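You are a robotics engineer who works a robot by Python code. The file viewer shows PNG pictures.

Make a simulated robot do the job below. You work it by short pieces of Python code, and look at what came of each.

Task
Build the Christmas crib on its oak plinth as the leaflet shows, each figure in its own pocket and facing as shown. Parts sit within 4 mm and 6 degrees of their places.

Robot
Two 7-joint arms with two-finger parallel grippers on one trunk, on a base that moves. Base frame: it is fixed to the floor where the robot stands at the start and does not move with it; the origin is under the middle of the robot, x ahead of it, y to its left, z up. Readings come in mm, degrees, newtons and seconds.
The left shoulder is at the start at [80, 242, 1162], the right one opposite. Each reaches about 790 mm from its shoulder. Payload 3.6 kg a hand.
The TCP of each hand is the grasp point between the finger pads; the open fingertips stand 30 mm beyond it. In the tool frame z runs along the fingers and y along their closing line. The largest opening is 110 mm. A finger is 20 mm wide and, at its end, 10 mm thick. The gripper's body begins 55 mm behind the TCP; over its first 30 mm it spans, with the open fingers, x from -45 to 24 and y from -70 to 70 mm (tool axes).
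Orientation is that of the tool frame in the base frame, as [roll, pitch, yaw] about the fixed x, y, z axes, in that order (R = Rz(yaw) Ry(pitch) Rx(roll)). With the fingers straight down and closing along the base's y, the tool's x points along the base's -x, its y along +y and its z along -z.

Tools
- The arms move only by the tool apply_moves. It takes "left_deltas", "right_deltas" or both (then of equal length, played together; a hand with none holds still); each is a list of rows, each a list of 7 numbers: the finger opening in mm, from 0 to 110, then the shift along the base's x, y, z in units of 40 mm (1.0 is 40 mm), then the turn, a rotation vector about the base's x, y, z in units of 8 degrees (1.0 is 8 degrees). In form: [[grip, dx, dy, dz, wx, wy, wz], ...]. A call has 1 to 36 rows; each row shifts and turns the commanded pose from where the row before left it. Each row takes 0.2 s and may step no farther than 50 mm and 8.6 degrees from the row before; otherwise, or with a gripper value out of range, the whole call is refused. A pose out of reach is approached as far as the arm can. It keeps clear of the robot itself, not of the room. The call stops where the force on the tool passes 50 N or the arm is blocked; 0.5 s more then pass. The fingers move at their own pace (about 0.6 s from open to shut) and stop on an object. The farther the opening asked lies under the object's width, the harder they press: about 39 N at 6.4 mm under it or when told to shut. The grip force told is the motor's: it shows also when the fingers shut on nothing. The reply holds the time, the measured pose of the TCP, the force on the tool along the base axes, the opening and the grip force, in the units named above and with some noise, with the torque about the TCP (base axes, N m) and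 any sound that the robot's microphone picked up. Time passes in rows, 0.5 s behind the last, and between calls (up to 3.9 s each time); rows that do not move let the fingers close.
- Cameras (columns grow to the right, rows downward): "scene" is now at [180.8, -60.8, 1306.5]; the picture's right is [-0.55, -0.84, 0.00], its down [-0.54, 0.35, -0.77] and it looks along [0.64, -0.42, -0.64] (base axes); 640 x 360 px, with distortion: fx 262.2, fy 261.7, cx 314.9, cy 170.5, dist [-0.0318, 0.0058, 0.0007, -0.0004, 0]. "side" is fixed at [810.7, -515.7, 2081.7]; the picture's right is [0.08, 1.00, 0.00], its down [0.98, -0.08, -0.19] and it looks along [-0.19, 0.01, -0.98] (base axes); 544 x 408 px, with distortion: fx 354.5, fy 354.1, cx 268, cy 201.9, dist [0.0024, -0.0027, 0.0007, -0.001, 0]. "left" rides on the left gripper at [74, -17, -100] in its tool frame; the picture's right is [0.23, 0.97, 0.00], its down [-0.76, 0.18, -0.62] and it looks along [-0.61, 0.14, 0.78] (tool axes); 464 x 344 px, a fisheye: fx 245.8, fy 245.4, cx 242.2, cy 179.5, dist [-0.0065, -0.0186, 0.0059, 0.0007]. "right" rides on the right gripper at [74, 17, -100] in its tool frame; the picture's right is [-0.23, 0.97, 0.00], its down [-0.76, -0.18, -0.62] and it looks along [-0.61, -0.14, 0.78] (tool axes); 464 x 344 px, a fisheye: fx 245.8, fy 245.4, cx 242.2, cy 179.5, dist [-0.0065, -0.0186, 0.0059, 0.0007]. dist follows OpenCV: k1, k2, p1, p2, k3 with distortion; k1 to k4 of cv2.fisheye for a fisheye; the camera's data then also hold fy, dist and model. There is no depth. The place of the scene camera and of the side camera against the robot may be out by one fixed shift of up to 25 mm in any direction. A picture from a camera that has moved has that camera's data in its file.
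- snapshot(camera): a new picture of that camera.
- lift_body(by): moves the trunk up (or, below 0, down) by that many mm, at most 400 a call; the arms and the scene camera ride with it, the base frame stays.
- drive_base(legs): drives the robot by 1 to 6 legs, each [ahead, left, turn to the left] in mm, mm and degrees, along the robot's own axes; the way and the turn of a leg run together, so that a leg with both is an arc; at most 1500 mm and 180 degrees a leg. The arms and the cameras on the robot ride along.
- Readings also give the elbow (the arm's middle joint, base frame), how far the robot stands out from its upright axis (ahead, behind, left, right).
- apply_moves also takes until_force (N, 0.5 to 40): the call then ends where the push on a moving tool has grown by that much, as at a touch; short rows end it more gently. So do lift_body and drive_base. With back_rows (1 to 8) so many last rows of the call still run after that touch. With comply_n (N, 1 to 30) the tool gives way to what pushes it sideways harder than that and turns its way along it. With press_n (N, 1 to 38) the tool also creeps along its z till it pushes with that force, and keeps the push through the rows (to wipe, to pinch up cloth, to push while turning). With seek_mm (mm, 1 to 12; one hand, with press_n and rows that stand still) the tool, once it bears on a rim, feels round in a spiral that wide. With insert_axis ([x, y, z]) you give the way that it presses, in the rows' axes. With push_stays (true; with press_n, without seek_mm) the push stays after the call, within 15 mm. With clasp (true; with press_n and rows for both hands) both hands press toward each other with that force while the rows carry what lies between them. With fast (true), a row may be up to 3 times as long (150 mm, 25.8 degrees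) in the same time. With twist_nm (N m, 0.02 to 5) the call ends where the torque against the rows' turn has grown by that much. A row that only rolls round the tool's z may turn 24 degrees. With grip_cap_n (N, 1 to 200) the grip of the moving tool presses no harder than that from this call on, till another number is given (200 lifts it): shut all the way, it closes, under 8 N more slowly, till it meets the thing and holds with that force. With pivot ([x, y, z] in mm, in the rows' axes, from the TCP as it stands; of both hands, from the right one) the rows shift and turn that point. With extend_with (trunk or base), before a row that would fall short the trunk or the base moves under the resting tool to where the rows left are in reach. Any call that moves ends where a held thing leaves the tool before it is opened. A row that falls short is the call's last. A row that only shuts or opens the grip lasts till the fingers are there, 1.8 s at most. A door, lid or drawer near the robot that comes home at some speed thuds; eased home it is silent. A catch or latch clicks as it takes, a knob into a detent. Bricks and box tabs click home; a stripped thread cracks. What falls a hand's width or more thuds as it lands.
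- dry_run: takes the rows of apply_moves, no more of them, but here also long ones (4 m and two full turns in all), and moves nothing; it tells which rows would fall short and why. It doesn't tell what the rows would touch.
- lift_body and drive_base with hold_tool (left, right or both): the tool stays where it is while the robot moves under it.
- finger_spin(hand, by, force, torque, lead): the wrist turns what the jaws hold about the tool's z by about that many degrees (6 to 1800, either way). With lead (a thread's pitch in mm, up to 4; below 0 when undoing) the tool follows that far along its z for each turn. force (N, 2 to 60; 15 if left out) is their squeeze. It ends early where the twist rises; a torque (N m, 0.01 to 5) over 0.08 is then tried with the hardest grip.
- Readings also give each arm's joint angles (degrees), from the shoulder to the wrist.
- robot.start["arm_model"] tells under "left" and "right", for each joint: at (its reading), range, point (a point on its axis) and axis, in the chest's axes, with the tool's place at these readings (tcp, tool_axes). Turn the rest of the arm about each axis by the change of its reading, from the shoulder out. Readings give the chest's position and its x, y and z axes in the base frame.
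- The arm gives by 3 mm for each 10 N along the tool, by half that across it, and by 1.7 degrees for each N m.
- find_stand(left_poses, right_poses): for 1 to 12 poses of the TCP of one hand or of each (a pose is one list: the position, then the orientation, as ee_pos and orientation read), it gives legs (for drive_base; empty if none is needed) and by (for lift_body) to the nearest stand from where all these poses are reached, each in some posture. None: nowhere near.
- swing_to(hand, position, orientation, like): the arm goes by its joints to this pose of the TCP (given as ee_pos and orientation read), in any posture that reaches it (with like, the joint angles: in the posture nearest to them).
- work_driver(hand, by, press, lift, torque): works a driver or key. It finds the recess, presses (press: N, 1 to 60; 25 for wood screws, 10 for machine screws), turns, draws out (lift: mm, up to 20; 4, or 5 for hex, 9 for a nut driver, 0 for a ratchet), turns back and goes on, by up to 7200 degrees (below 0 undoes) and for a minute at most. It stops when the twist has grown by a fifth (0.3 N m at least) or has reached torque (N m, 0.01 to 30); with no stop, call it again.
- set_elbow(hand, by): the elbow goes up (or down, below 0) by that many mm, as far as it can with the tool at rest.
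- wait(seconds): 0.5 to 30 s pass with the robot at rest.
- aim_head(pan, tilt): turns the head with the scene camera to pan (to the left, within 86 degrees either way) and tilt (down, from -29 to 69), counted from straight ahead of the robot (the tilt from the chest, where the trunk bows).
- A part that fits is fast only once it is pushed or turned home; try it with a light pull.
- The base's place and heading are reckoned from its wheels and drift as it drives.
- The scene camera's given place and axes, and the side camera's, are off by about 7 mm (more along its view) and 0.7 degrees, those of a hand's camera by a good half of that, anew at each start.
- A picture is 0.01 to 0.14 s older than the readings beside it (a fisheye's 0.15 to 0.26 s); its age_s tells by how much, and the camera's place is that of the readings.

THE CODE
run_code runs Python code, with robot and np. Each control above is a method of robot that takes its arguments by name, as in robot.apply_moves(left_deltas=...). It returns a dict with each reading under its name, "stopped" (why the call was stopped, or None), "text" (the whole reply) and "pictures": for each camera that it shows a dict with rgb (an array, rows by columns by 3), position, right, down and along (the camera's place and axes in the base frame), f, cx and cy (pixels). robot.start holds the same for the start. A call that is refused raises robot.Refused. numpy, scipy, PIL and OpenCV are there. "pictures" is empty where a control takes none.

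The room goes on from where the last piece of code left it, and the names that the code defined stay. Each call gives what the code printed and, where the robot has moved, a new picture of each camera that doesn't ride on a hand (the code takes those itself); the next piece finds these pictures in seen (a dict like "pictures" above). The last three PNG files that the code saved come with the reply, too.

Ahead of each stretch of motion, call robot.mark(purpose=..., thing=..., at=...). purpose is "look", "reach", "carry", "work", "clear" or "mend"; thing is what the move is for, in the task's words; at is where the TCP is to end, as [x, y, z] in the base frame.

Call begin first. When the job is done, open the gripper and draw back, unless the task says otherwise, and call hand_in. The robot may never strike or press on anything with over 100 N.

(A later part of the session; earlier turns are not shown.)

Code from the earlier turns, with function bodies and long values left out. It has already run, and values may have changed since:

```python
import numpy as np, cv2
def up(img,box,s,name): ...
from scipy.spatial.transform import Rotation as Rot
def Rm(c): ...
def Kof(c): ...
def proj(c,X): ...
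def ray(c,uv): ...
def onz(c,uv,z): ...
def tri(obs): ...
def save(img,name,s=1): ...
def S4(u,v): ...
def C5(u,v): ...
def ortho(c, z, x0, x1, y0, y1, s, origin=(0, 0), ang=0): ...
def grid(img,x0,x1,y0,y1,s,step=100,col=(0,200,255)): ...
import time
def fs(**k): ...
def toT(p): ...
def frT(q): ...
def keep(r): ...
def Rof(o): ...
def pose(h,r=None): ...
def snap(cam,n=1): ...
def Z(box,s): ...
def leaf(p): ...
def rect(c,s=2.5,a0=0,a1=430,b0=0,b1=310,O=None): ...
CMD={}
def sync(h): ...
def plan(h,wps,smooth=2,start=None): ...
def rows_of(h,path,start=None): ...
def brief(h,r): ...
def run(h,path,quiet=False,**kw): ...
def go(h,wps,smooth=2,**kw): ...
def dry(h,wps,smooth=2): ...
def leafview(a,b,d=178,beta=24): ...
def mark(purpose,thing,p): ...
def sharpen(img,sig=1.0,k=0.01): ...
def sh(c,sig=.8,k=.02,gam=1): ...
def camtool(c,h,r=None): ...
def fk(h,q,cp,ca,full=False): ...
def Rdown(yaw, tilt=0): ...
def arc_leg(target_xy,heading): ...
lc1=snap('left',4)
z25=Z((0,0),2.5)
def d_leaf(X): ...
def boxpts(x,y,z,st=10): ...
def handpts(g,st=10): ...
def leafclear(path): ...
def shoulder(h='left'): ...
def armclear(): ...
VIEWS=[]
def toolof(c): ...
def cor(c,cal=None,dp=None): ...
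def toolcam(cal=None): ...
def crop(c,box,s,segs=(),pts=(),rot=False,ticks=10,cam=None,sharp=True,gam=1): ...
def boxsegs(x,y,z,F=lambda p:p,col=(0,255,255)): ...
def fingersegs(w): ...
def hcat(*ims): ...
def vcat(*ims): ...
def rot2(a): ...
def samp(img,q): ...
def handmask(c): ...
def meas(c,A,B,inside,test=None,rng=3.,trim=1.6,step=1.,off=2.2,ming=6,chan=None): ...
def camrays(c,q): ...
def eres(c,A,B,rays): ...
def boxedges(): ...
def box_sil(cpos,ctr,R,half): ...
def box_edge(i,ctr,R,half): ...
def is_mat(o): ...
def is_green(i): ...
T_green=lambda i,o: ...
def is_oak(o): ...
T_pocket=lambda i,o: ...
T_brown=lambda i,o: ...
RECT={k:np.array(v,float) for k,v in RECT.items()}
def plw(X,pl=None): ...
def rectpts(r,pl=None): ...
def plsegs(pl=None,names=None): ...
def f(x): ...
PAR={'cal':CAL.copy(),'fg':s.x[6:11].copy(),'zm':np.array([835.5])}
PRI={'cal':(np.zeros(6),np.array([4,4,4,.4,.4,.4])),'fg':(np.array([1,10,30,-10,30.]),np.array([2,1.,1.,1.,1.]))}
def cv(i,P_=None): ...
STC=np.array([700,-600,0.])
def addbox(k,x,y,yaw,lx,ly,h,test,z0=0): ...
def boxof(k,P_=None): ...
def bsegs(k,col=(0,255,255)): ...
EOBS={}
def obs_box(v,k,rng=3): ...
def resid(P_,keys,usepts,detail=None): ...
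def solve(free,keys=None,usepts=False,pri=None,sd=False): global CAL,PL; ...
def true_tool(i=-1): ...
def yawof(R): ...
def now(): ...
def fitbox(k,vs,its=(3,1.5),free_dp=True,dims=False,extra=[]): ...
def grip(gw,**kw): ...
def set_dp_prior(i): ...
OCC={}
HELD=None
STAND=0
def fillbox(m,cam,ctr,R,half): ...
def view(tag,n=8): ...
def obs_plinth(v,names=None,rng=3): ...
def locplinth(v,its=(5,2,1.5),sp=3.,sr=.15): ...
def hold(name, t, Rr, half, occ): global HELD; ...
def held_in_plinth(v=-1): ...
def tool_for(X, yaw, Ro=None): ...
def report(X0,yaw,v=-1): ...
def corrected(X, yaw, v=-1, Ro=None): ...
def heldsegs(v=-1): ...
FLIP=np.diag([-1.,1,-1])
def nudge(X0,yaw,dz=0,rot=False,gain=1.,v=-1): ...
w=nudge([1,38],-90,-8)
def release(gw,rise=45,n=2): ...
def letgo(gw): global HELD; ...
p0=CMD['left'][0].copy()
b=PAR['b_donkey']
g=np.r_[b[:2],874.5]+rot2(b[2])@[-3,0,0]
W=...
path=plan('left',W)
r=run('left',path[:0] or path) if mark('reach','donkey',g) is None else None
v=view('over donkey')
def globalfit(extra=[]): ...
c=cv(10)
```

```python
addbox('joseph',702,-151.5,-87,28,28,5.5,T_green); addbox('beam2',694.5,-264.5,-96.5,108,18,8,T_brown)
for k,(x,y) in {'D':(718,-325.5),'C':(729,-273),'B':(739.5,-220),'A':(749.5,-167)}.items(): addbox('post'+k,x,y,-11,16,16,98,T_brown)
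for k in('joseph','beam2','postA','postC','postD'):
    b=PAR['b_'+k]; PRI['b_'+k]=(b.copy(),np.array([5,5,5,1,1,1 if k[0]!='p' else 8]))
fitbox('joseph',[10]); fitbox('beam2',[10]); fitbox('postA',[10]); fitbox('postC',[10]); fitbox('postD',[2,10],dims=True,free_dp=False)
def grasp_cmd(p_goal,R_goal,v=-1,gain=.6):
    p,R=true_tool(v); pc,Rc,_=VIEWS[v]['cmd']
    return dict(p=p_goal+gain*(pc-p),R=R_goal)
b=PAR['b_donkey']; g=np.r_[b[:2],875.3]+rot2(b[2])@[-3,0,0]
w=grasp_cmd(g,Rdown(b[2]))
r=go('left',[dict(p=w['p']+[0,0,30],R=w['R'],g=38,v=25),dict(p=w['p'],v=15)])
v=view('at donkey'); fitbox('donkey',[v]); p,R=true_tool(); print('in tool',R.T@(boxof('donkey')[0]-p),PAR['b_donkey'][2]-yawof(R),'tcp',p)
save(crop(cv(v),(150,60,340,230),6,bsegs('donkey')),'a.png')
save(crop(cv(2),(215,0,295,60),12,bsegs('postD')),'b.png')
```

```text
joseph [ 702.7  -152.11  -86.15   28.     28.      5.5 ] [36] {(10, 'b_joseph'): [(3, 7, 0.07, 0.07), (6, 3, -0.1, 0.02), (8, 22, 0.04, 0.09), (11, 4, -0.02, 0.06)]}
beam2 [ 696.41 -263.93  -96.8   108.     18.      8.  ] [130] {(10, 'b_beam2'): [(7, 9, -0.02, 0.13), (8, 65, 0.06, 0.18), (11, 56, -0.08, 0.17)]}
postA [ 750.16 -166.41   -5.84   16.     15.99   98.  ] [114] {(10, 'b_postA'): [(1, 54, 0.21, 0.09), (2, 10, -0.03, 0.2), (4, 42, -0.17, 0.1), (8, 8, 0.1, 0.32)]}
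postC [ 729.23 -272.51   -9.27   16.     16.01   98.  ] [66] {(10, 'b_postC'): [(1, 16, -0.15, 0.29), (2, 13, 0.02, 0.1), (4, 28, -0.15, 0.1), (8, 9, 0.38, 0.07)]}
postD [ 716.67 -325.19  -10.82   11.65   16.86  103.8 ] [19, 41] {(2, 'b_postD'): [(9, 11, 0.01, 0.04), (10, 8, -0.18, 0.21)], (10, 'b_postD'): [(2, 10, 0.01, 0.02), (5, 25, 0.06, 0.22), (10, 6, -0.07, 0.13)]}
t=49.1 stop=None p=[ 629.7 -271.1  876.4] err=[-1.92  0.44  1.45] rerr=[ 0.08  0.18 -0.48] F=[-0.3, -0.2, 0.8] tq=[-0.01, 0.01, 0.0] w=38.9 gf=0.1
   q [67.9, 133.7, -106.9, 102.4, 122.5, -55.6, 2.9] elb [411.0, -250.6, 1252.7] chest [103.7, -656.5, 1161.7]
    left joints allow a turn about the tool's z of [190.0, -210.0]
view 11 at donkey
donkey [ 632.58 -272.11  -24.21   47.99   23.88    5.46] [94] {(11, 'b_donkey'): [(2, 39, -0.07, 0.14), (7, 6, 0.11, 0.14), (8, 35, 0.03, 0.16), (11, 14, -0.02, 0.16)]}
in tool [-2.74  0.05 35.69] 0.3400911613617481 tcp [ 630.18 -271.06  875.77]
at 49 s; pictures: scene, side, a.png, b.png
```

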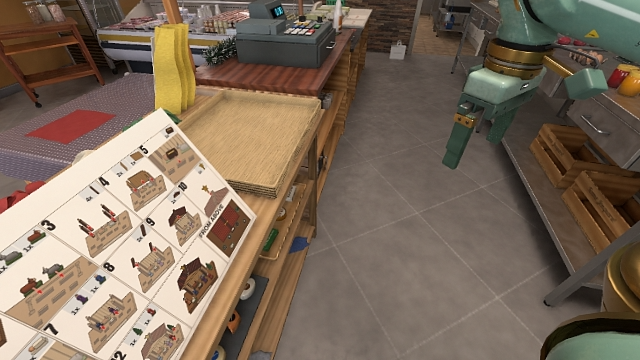

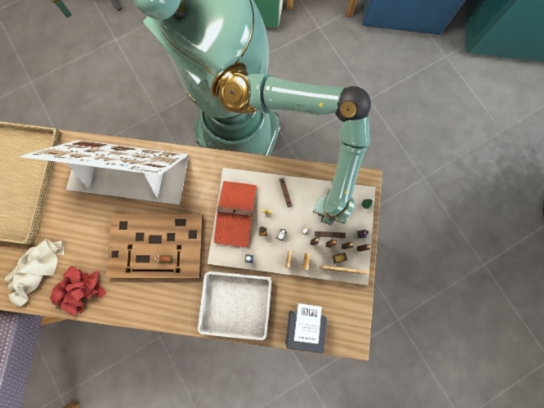

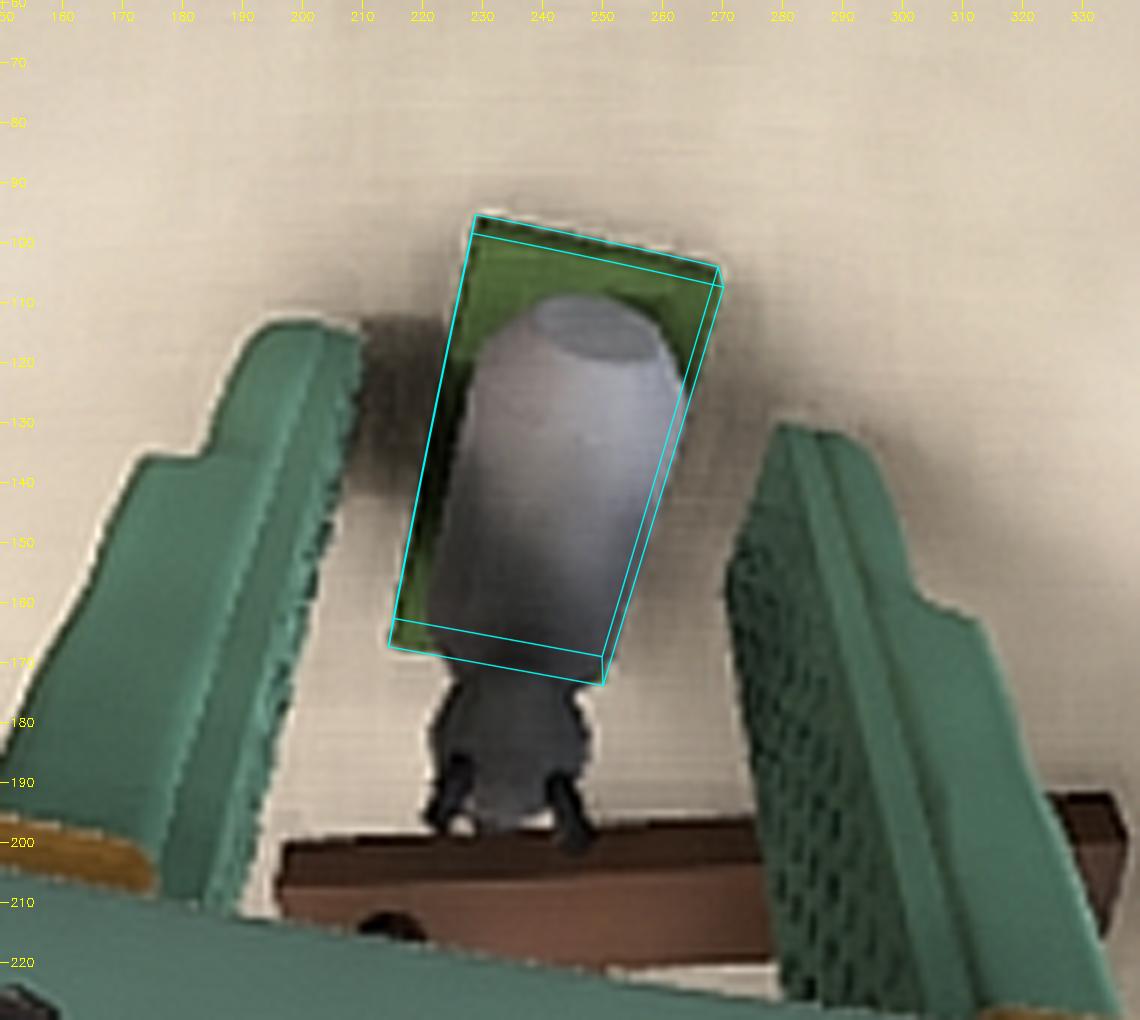

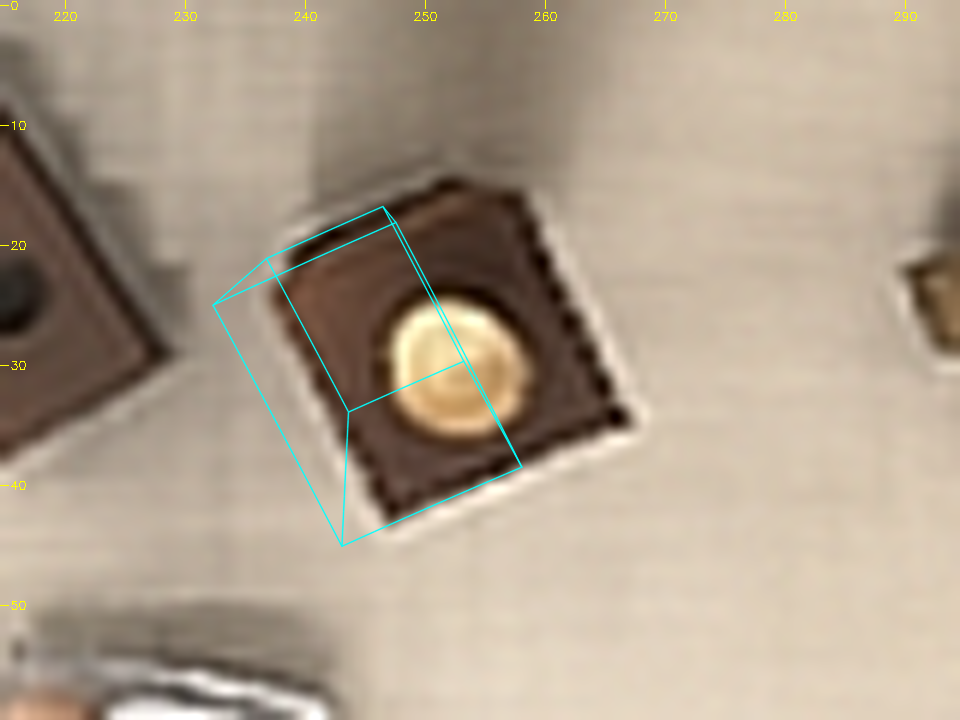

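```python
PAR['b_postD']=np.array([718.3,-325.5,-10,16,16,98.]); EOBS.pop((2,'b_postD')); EOBS.pop((10,'b_postD'))
r=grip(0,grip_cap_n=20)
v=view('donkey gripped')
def take_box(k,v,occ,fit=True):
    if fit: fitbox(k,[v])
    p,R=true_tool(v); ctr,Rb,h=boxof(k); t=R.T@(ctr-[0,0,h[2]]-p)
    hold(k,t,R.T@Rb,h,occ); print('held',k,t,np.degrees(Rot.from_matrix(FLIP@R.T@Rb).as_rotvec()))
    EOBS.pop((v,'b_'+k),None)
take_box('donkey',v,[([0,0,3],[25,13,4]),([0,0,16],[24,11,12]),([17,0,36],[10,11,12])])
save(crop(cv(v),(150,60,340,230),6,heldsegs()),'a.png')
lcc=cor(lc1)
for z in(120,150,180): print(z,[toT(onz(lcc,[q],z)[0])[:2] for q in (z25(548,143),z25(575,141),z25(660,84),z25(420,232))])
for z in(60,90,120): print('wheel',z,[toT(onz(lcc,[q],z)[0])[:2] for q in (z25(728,21),z25(755,17),z25(785,8),z25(690,8))])
pt,Rt=tool_for([1,-38,10],90); print(pt,yawof(Rt))
mark('carry','donkey',pt-[0,0,14])
p0=CMD['left'][0].copy()
r=go('left',[dict(p=p0+[0,0,60],v=25),dict(p=[625,-300,985],R=Rdown(-5))])
```

```text
t=50.4 stop=None p=[ 630.2 -270.7  876.2] err=[-1.42  0.84  1.25] rerr=[ 0.12  0.27 -0.48] F=[0.7, 0.8, -1.5] tq=[0.03, -0.03, -0.03] w=17.8 gf=18.7
   q [67.9, 133.6, -106.9, 102.2, 122.6, -55.7, 2.8] elb [412.7, -251.8, 1253.1] chest [103.7, -656.5, 1161.7]
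    left_mean force [0.1, -0.13, 0.06]
    right_mean force [-0.02, -0.15, -0.06]
    left joints allow a turn about the tool's z of [190.0, -210.0]
view 12 donkey gripped
donkey [ 632.9  -271.6   -23.76   47.99   23.88    5.46] [58] {(12, 'b_donkey'): [(2, 39, -0.03, 0.16), (8, 19, -0.01, 0.15)]}
held donkey [-2.65  0.08 38.23] [ 0.   -0.28  0.8 ]
120 [array([   9.57, -994.06]), array([  30.42, -952.61]), array([  11.01, -777.32]), array([   22.37, -1284.85])]
150 [array([   6.59, -988.92]), array([  26.86, -948.62]), array([   7.99, -778.24]), array([   19.03, -1271.58])]
180 [array([   3.61, -983.77]), array([  23.29, -944.63]), array([   4.96, -779.15]), array([   15.69, -1258.31])]
wheel 60 [array([ -36.17, -611.35]), array([ -23.75, -563.55]), array([ -18.74, -504.82]), array([ -86.25, -659.8 ])]
wheel 90 [array([ -37.78, -616.61]), array([ -25.69, -570.07]), array([ -20.82, -512.89]), array([ -86.54, -663.77])]
wheel 120 [array([ -39.4 , -621.86]), array([ -27.63, -576.59]), array([ -22.89, -520.97]), array([ -86.83, -667.74])]
[ 738.02 -920.59  893.5 ] 84.91255253340947
t=52.2 stop=None p=[ 624.  -298.6  987.2] err=[-1.   1.4  2.2] rerr=[-0.17  0.32  0.  ] F=[0.3, -0.3, 0.3] tq=[-0.01, 0.0, 0.02] w=17.8 gf=19.5
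   q [52.3, 145.1, -88.5, 110.5, 139.1, -63.3, 21.5] elb [384.6, -282.1, 1335.2] chest [103.6, -656.6, 1161.7]
    left joints allow a turn about the tool's z of [260.0, -180.0]
at 52 s; pictures: scene, side, a.png
```

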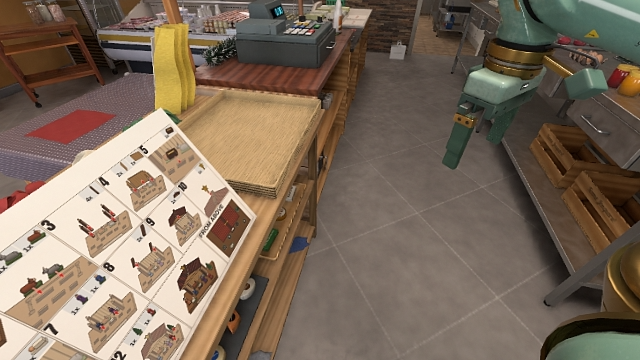

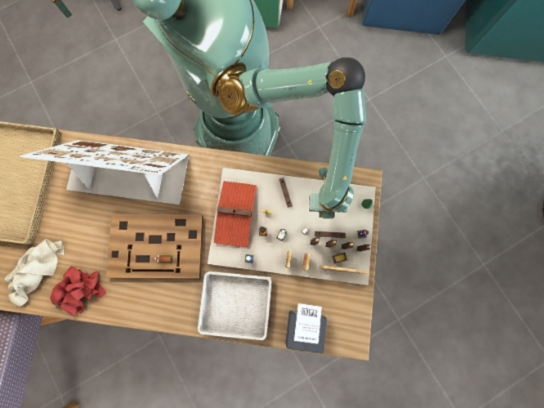

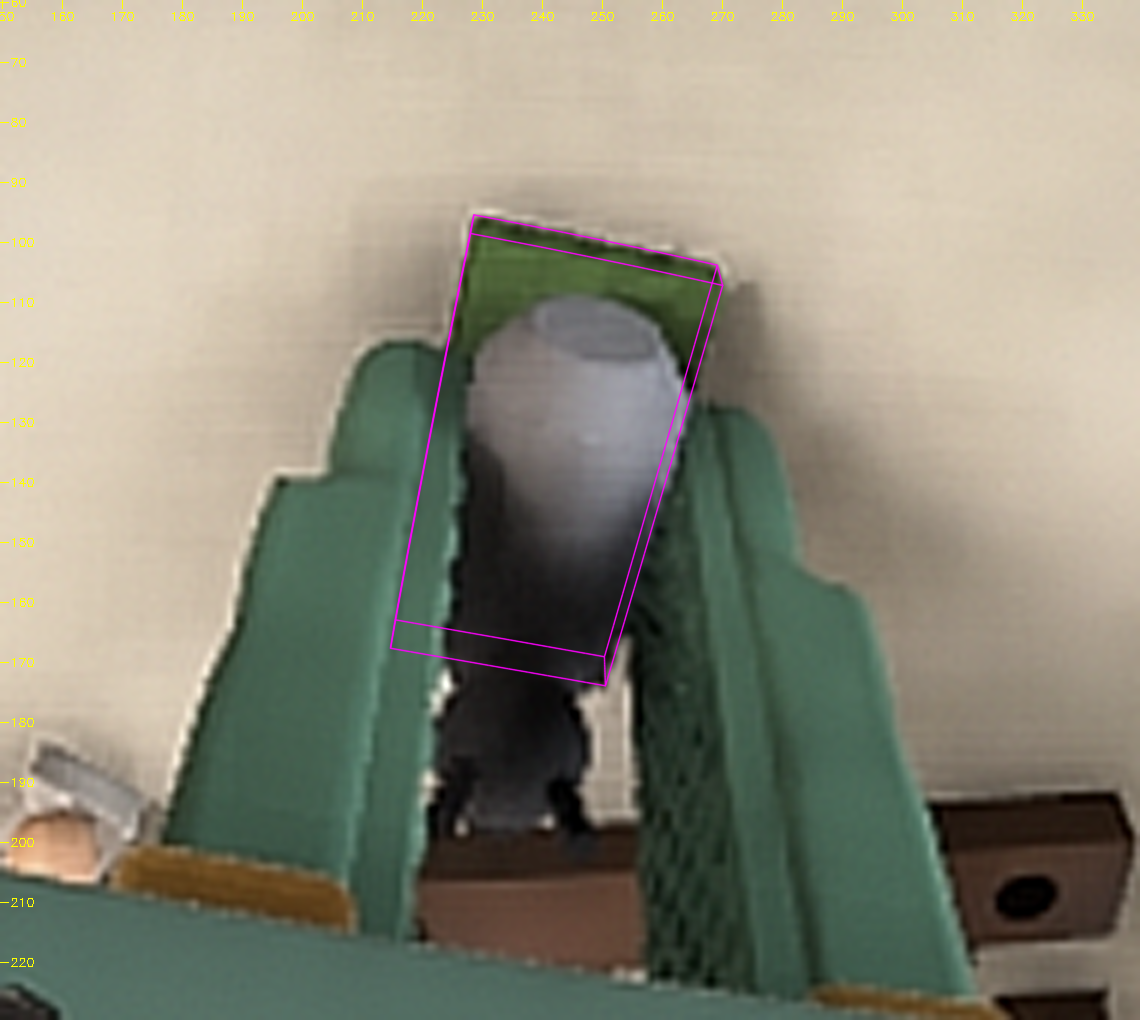

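```python
HELD['R']=FLIP@rot2(.4); 
def step(u,vv,heading=-54.):
    global STAND
    leg=arc_leg(frT([u,vv]),heading)
    if abs(leg[2])<1: leg[2]=0.; 
    r=keep(robot.drive_base(legs=[leg])); sync('left'); sync('right')
    prev=PAR.get(f'st{STAND}',np.zeros(3)); STAND+=1; PAR[f'st{STAND}']=prev.copy(); PRI[f'st{STAND}']=(prev.copy(),np.array([4,4,.5]))
    print(r['stopped'],r['robot x, y, heading'],toT(r['robot x, y, heading'][:2]),'shoulder',shoulder(),'tcp',r['left_ee_pos'],r['left_orientation'],'w',r['left_grip_width'])
    return r
def w2b(p,R=None):
    # mapped (world) pose -> the robot's present, drifted base frame
    o=PAR.get(f'st{STAND}',np.zeros(3)); Rr=rot2(o[2]); q=Rr.T@(np.array(p,float)-STC-[o[0],o[1],0])+STC
    return q if R is None else (q,Rr.T@R)
step(-284,-750)
pt,Rt=tool_for([1,-38,22],90)
W=[dict(p=[660,-560,995],R=Rdown(20)),dict(p=[pt[0]-12,pt[1]+70,990],R=Rdown(80)),dict(p=pt+[0,0,45],R=Rt),dict(p=pt,v=15)]
print(pt,leafclear(plan('left',W))); dry('left',W+[dict(p=pt-[0,0,27])])
```

```text
None [51.2, -744.4, -54.3] [-279.94 -743.88] shoulder [ 291.68 -673.15 1157.36] tcp [605.1, -441.7, 987.9] [-179.9, -0.4, 175.0] w 17.8
[ 738.03 -920.78  905.48] 113.30322943339267
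19 rows every row is in reach
at 54 s; pictures: scene, side
```

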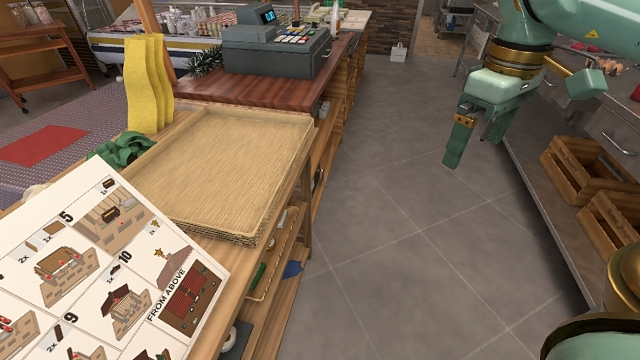

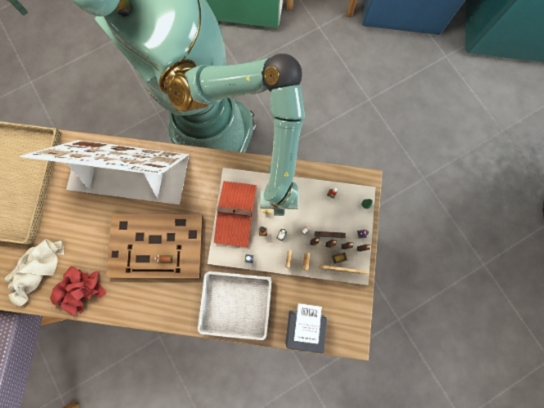

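```python
def locstand(v,its=(8,4,2,1.5)):
    keys=[(v,'r_'+k) for k in RECT]
    for rg in its:
        n=obs_plinth(v,rng=rg); solve([f'st{STAND}',f'dp{v}'],keys)
    print('  stand offset',PAR[f'st{STAND}'],n)
mark('carry','donkey',pt-[0,0,26])
r=go('left',W); print(armclear())
v=view('donkey over pocket')
im0=crop(cv(v),(60,0,420,240),2,plsegs()+heldsegs())
locstand(v); locplinth(v,its=(2,1.5)); report([1,-38],90)
save(vcat(im0,crop(cv(v),(60,0,420,240),3.5,plsegs()+heldsegs())),'a.png')
```

```text
t=58.1 stop=None p=[ 736.6 -919.   904.9] err=[-1.43  1.78 -0.58] rerr=[ 0.29 -0.12  0.18] F=[-0.1, -0.1, -0.3] tq=[-0.02, -0.05, 0.01] w=17.8 gf=17.9
   q [-51.5, 135.5, 20.8, 74.5, 146.5, -63.9, 161.3] elb [590.0, -722.2, 1246.3] chest [84.4, -798.0, 1162.8]
    left joints allow a turn about the tool's z of [340.0, -20.0]
(np.float64(149.27923583648044), np.float64(169.56897536219074))
view 13 donkey over pocket
  stand offset [ 0.5  -1.67 -0.09] 910
  loc n=911 rms=0.14px dp-prior [ 0.03 -0.05 -0.    0.12  0.13 -0.  ] sd [0.1  0.1  0.12 0.09 0.08 0.03]
  part off by [-0.78  0.53 21.34] rot [ 0.44 -0.01  0.06]
at 58 s; pictures: scene, side, a.png
```

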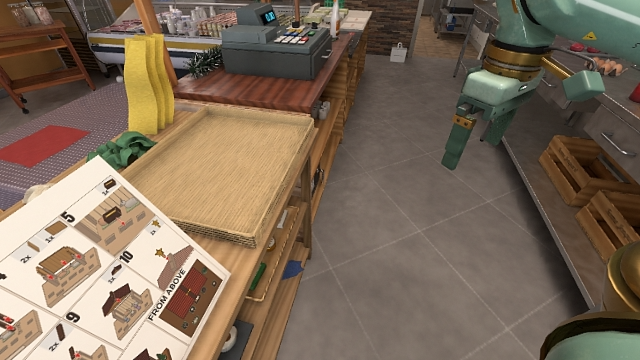

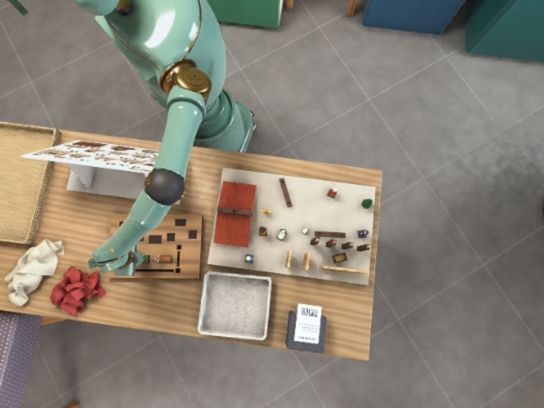

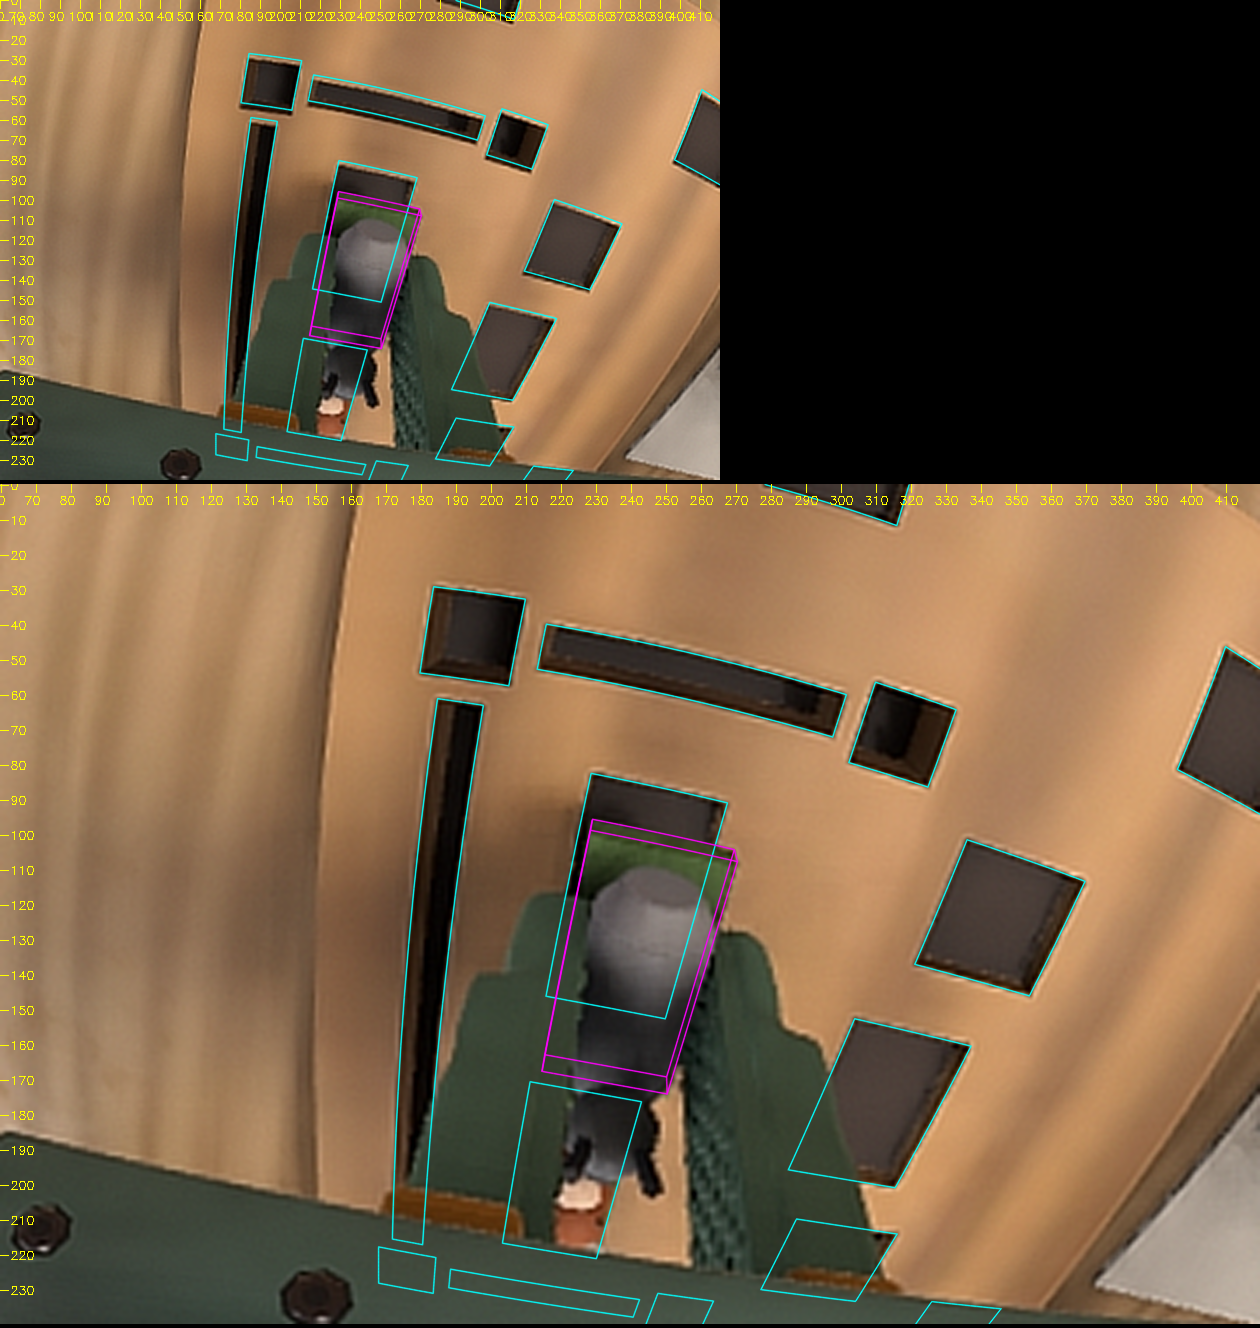

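```python
def floorseg(k,d,col):
    Q=rectpts(RECT[k])-[0,0,d]; return [(Q[i],Q[(i+1)%4],col) for i in range(4)]
ims=[]
for vv,box,k,ds in[(13,(290,45,345,95),'hFR',(10,14)),(13,(310,95,380,155),'joseph',(4,6)),(7,(290,55,350,105),'hBL',(10,14)),(7,(270,45,320,85),'sL',(8,12))]:
    ims.append(crop(cv(vv),box,10,floorseg(k,ds[0],(0,255,255))+floorseg(k,ds[1],(255,0,255)),gam=.5))
save(vcat(hcat(*ims[:2]),hcat(*ims[2:])),'b.png')
w=corrected([1,-38,1.8],90); w['v']=10; w['R']=CMD['left'][1]
r=go('left',[w],smooth=1)
v=view('donkey at rim'); locplinth(v); report([1,-38],90)
```

```text
t=59.2 stop=None p=[ 737.  -920.   884.8] err=[-1.8   1.08 -1.17] rerr=[ 0.28 -0.22 -0.02] F=[0.0, -0.3, -1.1] tq=[-0.02, 0.01, 0.01] w=17.8 gf=18.4
   q [-54.6, 135.9, 21.5, 73.3, 146.0, -61.7, 160.2] elb [590.2, -726.7, 1238.4] chest [84.4, -798.0, 1162.8]
    left joints allow a turn about the tool's z of [340.0, -20.0]
view 14 donkey at rim
  loc n=934 rms=0.13px dp-prior [ 0.03  0.48 -0.46  0.15  0.17  0.09] sd [0.07 0.06 0.11 0.08 0.07 0.03]
  part off by [-0.36  0.08  1.29] rot [ 0.46  0.01 -0.01]
at 59 s; pictures: scene, side, b.png
```

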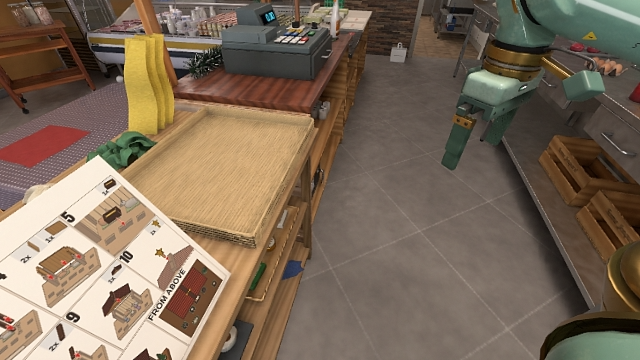

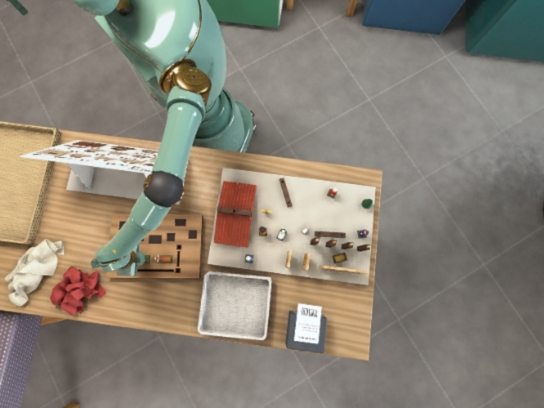

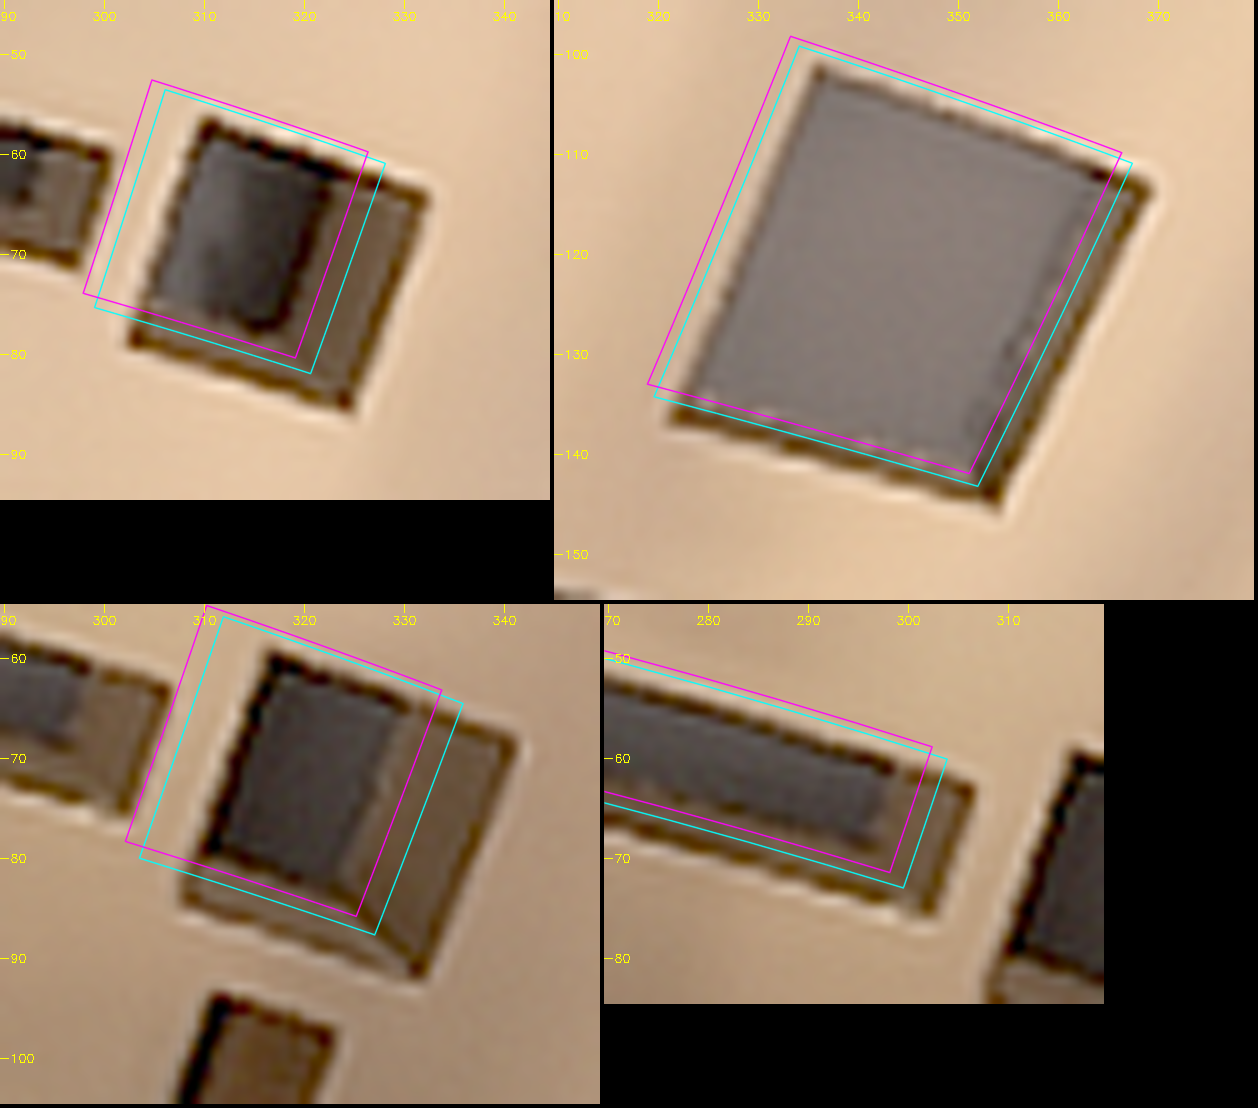

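```python
def profile(vv,k,edge,dmax=26):
    c=cv(vv); Q=rectpts(RECT[k]); A,B=Q[edge],Q[(edge+1)%4]
    ds=np.arange(-3,dmax,1.); t=np.linspace(.3,.6,15)
    X=(A+(B-A)*t[:,None])[None]-np.array([0,0,1.])*ds[:,None,None]
    pr=samp(c['rgb'],proj(c,X.reshape(-1,3)).reshape(len(ds),len(t),2)).mean(1)
    m=(A+B)/2; n=m-Q.mean(0); n/=np.linalg.norm(n); ratio=(m-c['position'])@n/(c['position'][2]-m[2])
    print(vv,k,edge,'ratio %.2f'%ratio,' '.join(f'{int(d)}:{int(p[0])}/{int(p[2])}' for d,p in zip(ds,pr)))
for a in[(7,'mary',3,14),(7,'mary',0,14),(9,'mary',3,14),(9,'manger',3,14),(9,'manger',0,14),(14,'joseph',3,14),(14,'joseph',2,14),(9,'hBL',1,30),(9,'hFL',3,30),(14,'hFR',3,30),(9,'sL',1,30)]: profile(*a)
save(hcat(crop(cv(9),(90,50,170,190),7,floorseg('mary',4,(0,255,255))+floorseg('manger',4,(0,255,255)),gam=.5),crop(cv(9),(90,50,170,190),7,gam=.5,sharp=True)),'a.png')
```

```text
7 mary 3 ratio 0.55 -3:188/104 -2:186/107 -1:154/86 0:104/48 1:64/19 2:51/14 3:48/17 4:47/19 5:44/20 6:39/19 7:34/18 8:31/18 9:33/21 10:39/27 11:47/35 12:55/42 13:59/45
7 mary 0 ratio 0.49 -3:203/109 -2:199/111 -1:173/95 0:130/63 1:99/43 2:87/39 3:83/40 4:80/41 5:78/43 6:74/44 7:67/42 8:60/40 9:58/41 10:58/43 11:59/44 12:60/45 13:61/46
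9 mary 3 ratio 0.57 -3:193/105 -2:193/111 -1:164/92 0:105/47 1:61/16 2:47/11 3:45/14 4:43/15 5:41/17 6:39/19 7:37/21 8:37/24 9:40/28 10:46/34 11:53/39 12:58/44 13:60/46
9 manger 3 ratio 0.51 -3:216/117 -2:204/113 -1:171/90 0:124/54 1:91/31 2:81/29 3:81/35 4:81/40 5:77/41 6:66/36 7:54/30 8:49/29 9:50/33 10:54/39 11:60/44 12:64/49 13:67/51
9 manger 0 ratio 1.00 -3:186/94 -2:185/96 -1:176/95 0:136/67 1:94/36 2:85/34 3:86/38 4:85/39 5:84/43 6:79/46 7:72/47 8:68/49 9:69/51 10:71/53 11:72/53 12:74/54 13:75/55
14 joseph 3 ratio 0.77 -3:206/108 -2:205/113 -1:181/101 0:119/56 1:69/22 2:57/19 3:56/24 4:54/25 5:52/27 6:52/31 7:52/35 8:54/39 9:60/45 10:66/50 11:69/52 12:70/53 13:71/53
14 joseph 2 ratio 0.52 -3:197/104 -2:191/104 -1:166/90 0:122/58 1:82/30 2:61/19 3:56/20 4:57/25 5:61/32 6:65/40 7:66/45 8:65/47 9:64/48 10:64/48 11:64/49 12:64/49 13:64/49
9 hBL 1 ratio 0.48 -3:112/56 -2:109/56 -1:94/47 0:67/26 1:48/13 2:42/10 3:41/11 4:41/12 5:40/12 6:40/12 7:40/12 8:41/12 9:41/12 10:41/12 11:41/12 12:42/12 13:42/12 14:42/13 15:41/13 16:41/15 17:39/17 18:36/17 19:30/15 20:25/14 21:23/14 22:22/14 23:22/15 24:22/15 25:22/15 26:22/15 27:21/14 28:21/13 29:20/13
9 hFL 3 ratio 0.26 -3:170/95 -2:151/82 -1:125/63 0:97/43 1:73/26 2:57/16 3:50/14 4:47/15 5:46/16 6:45/16 7:43/16 8:41/15 9:40/14 10:39/14 11:39/14 12:39/14 13:38/14 14:37/14 15:36/14 16:33/13 17:29/10 18:23/7 19:18/4 20:13/2 21:9/0 22:6/0 23:5/0 24:4/0 25:4/0 26:4/1 27:5/1 28:5/1 29:5/1
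14 hFR 3 ratio 0.46 -3:194/105 -2:186/104 -1:153/81 0:104/45 1:67/20 2:52/12 3:48/14 4:48/16 5:47/17 6:46/16 7:44/15 8:43/14 9:41/12 10:40/12 11:39/11 12:38/11 13:37/10 14:35/9 15:32/9 16:29/8 17:25/7 18:19/5 19:13/2 20:10/1 21:8/2 22:8/3 23:9/4 24:10/4 25:11/5 26:12/6 27:12/6 28:14/7 29:15/8
9 sL 1 ratio 0.32 -3:148/76 -2:137/70 -1:117/57 0:90/37 1:65/19 2:52/12 3:50/12 4:50/15 5:51/16 6:51/17 7:51/17 8:51/17 9:51/17 10:51/17 11:50/17 12:50/16 13:49/16 14:48/16 15:47/16 16:46/17 17:45/18 18:42/18 19:38/17 20:35/15 21:33/15 22:33/15 23:34/16 24:37/17 25:41/20 26:47/23 27:53/26 28:59/29 29:64/30
at 59 s; pictures: a.png
```

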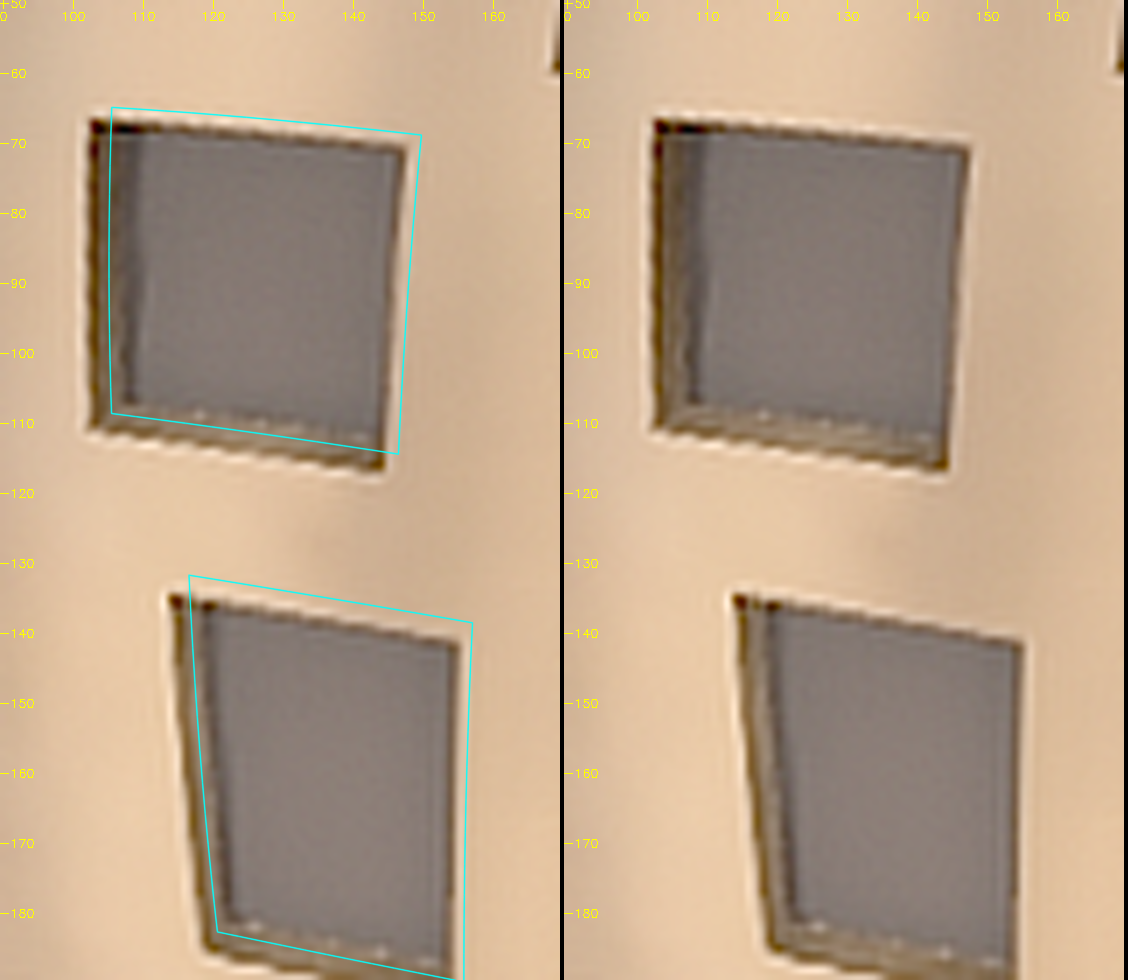

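```python
w=nudge([1,-38],90,-10); w['v']=2
r=go('left',[w],smooth=0,until_force=5)
v=view('donkey down'); locplinth(v); report([1,-38],90)
save(crop(cv(v),(160,40,330,200),7,plsegs()+heldsegs()),'a.png')
```

```text
t=60.9 stop=stopped in row 6 (left hand): the force on the tool changed by as much as was asked; the commanded pose now lies on the row's line, as far along as the tool got p=[ 738.3 -919.7  878.9] err=[-0.84  1.48  2.93] rerr=[ 0.08 -0.21  0.19] F=[0.2, 0.4, 1.4] tq=[-0.01, -0.01, -0.01] w=17.8 gf=18.9
   q [-55.6, 135.9, 21.8, 72.7, 145.9, -60.9, 159.6] elb [590.8, -728.7, 1233.5] chest [84.1, -797.8, 1162.8]
    left joints allow a turn about the tool's z of [340.0, -20.0]
    stopped in row 6 (left hand) the force on the tool changed by as much as was asked; the commanded pose now lies on the row's line, as far along as the tool got
view 15 donkey down
  loc n=958 rms=0.16px dp-prior [-0.07 -0.78 -0.3   0.25  0.24 -0.09] sd [0.06 0.06 0.1  0.08 0.07 0.03]
  part off by [ 0.79 -0.21 -4.25] rot [ 0.36  0.   -0.02]
at 61 s; pictures: scene, side, a.png
```

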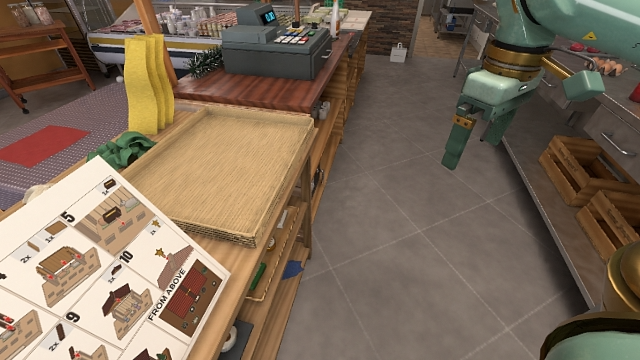

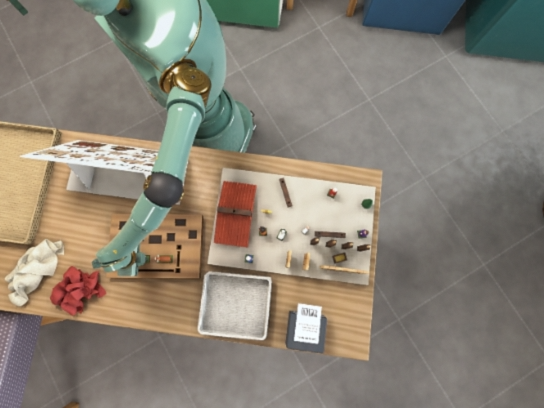

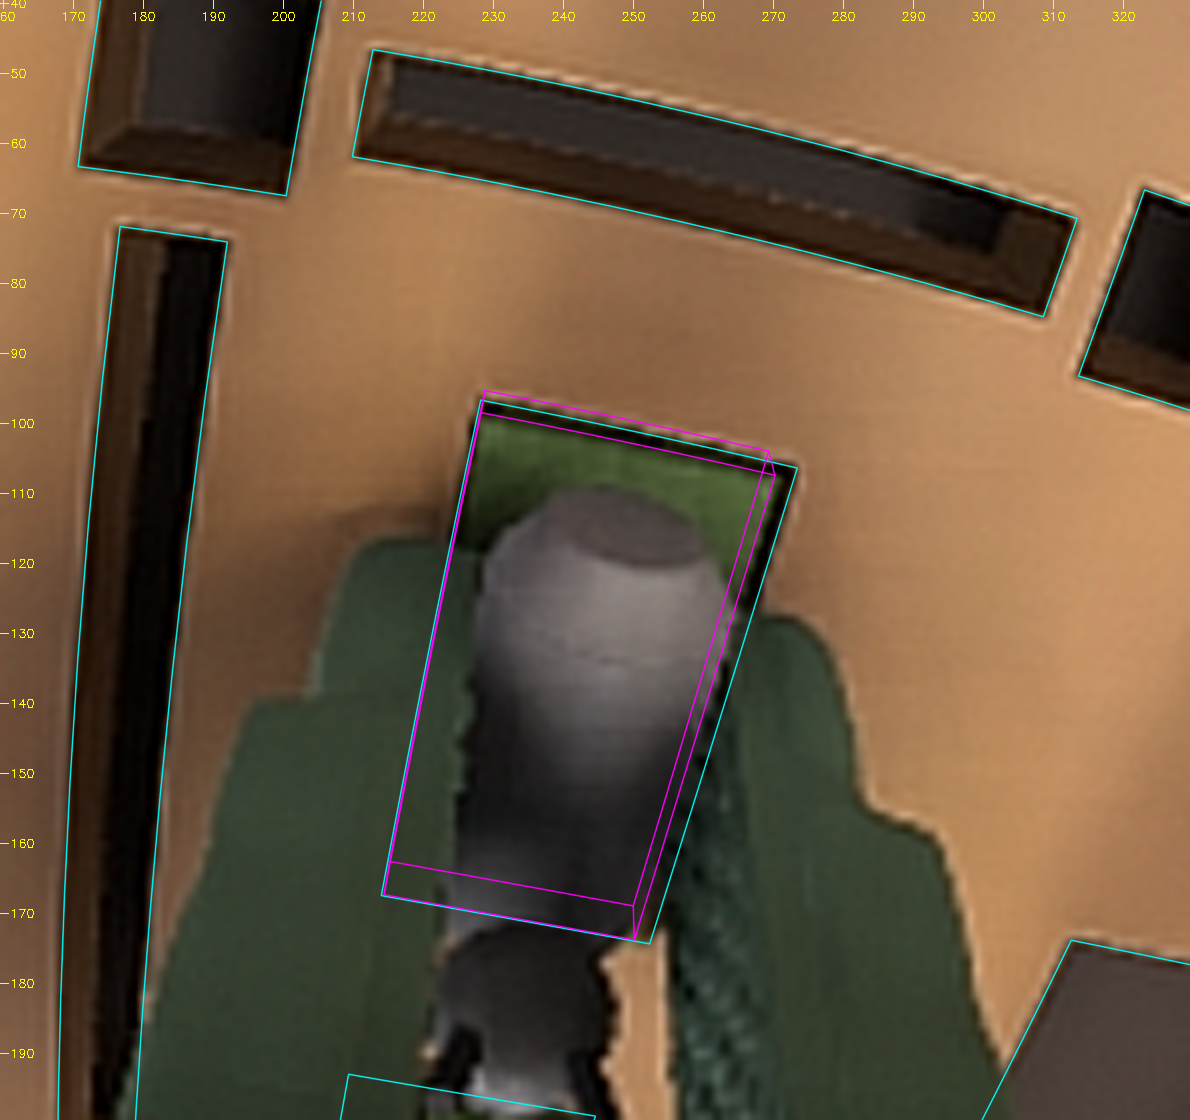

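```python
OCC['donkey']=[(np.array([1,-38,18.]),np.eye(3),np.array([14,25,22.]))]
p0=CMD['left'][0].copy()
mark('clear','donkey',p0+[0,0,60])
letgo(34)
b=PAR['b_postD']; g=w2b(np.r_[b[:2],925])
W=[dict(p=p0+[0,0,12],v=12),dict(p=p0+[0,0,60],v=25),dict(p=[715,-790,1010],R=Rdown(60),g=38),dict(p=g+[-8,-60,95],R=Rdown(-8)),dict(p=g+[0,0,85],R=Rdown(b[2]),v=25)]
print(leafclear(plan('left',W))); dry('left',W+[dict(p=g)])
mark('reach','post',g)
r=go('left',W)
v=view('over post D'); save(crop(cv(v),(0,0,464,260),3,bsegs('postD')+bsegs('postC')+bsegs('beam2')),'a.png')
save(crop(cv(v),(200,50,300,170),9,bsegs('postD')),'b.png')
```

```text
t=61.9 stop=None p=[ 737.9 -919.7  879.6] err=[-0.4  0.   0.7] rerr=[0. 0. 0.] F=[0.4, -0.4, 0.3] tq=[-0.02, 0.0, 0.03] w=33.8 gf=0.0
   q [-55.6, 136.0, 21.7, 72.9, 145.8, -60.7, 159.8] elb [590.8, -728.7, 1233.5] chest [84.4, -798.0, 1162.8]
    left_mean force [-0.01, 0.31, 1.0]
    right_mean force [0.3, 0.13, -0.14]
    left joints allow a turn about the tool's z of [340.0, -20.0]
132.67479271692542
24 rows every row is in reach
t=66.8 stop=None p=[ 718.3 -323.5 1010.3] err=[0.94 0.3  0.3 ] rerr=[ 0.21  0.06 -0.3 ] F=[-0.4, 0.3, -1.0] tq=[-0.03, -0.02, 0.0] w=37.8 gf=0.1
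   q [77.1, 123.0, -84.5, 58.9, 139.2, -102.2, 11.5] elb [437.6, -403.0, 1218.9] chest [84.3, -798.0, 1161.4]
    left joints allow a turn about the tool's z of [210.0, -180.0]
view 16 over post D
at 67 s; pictures: scene, side, a.png, b.png
```

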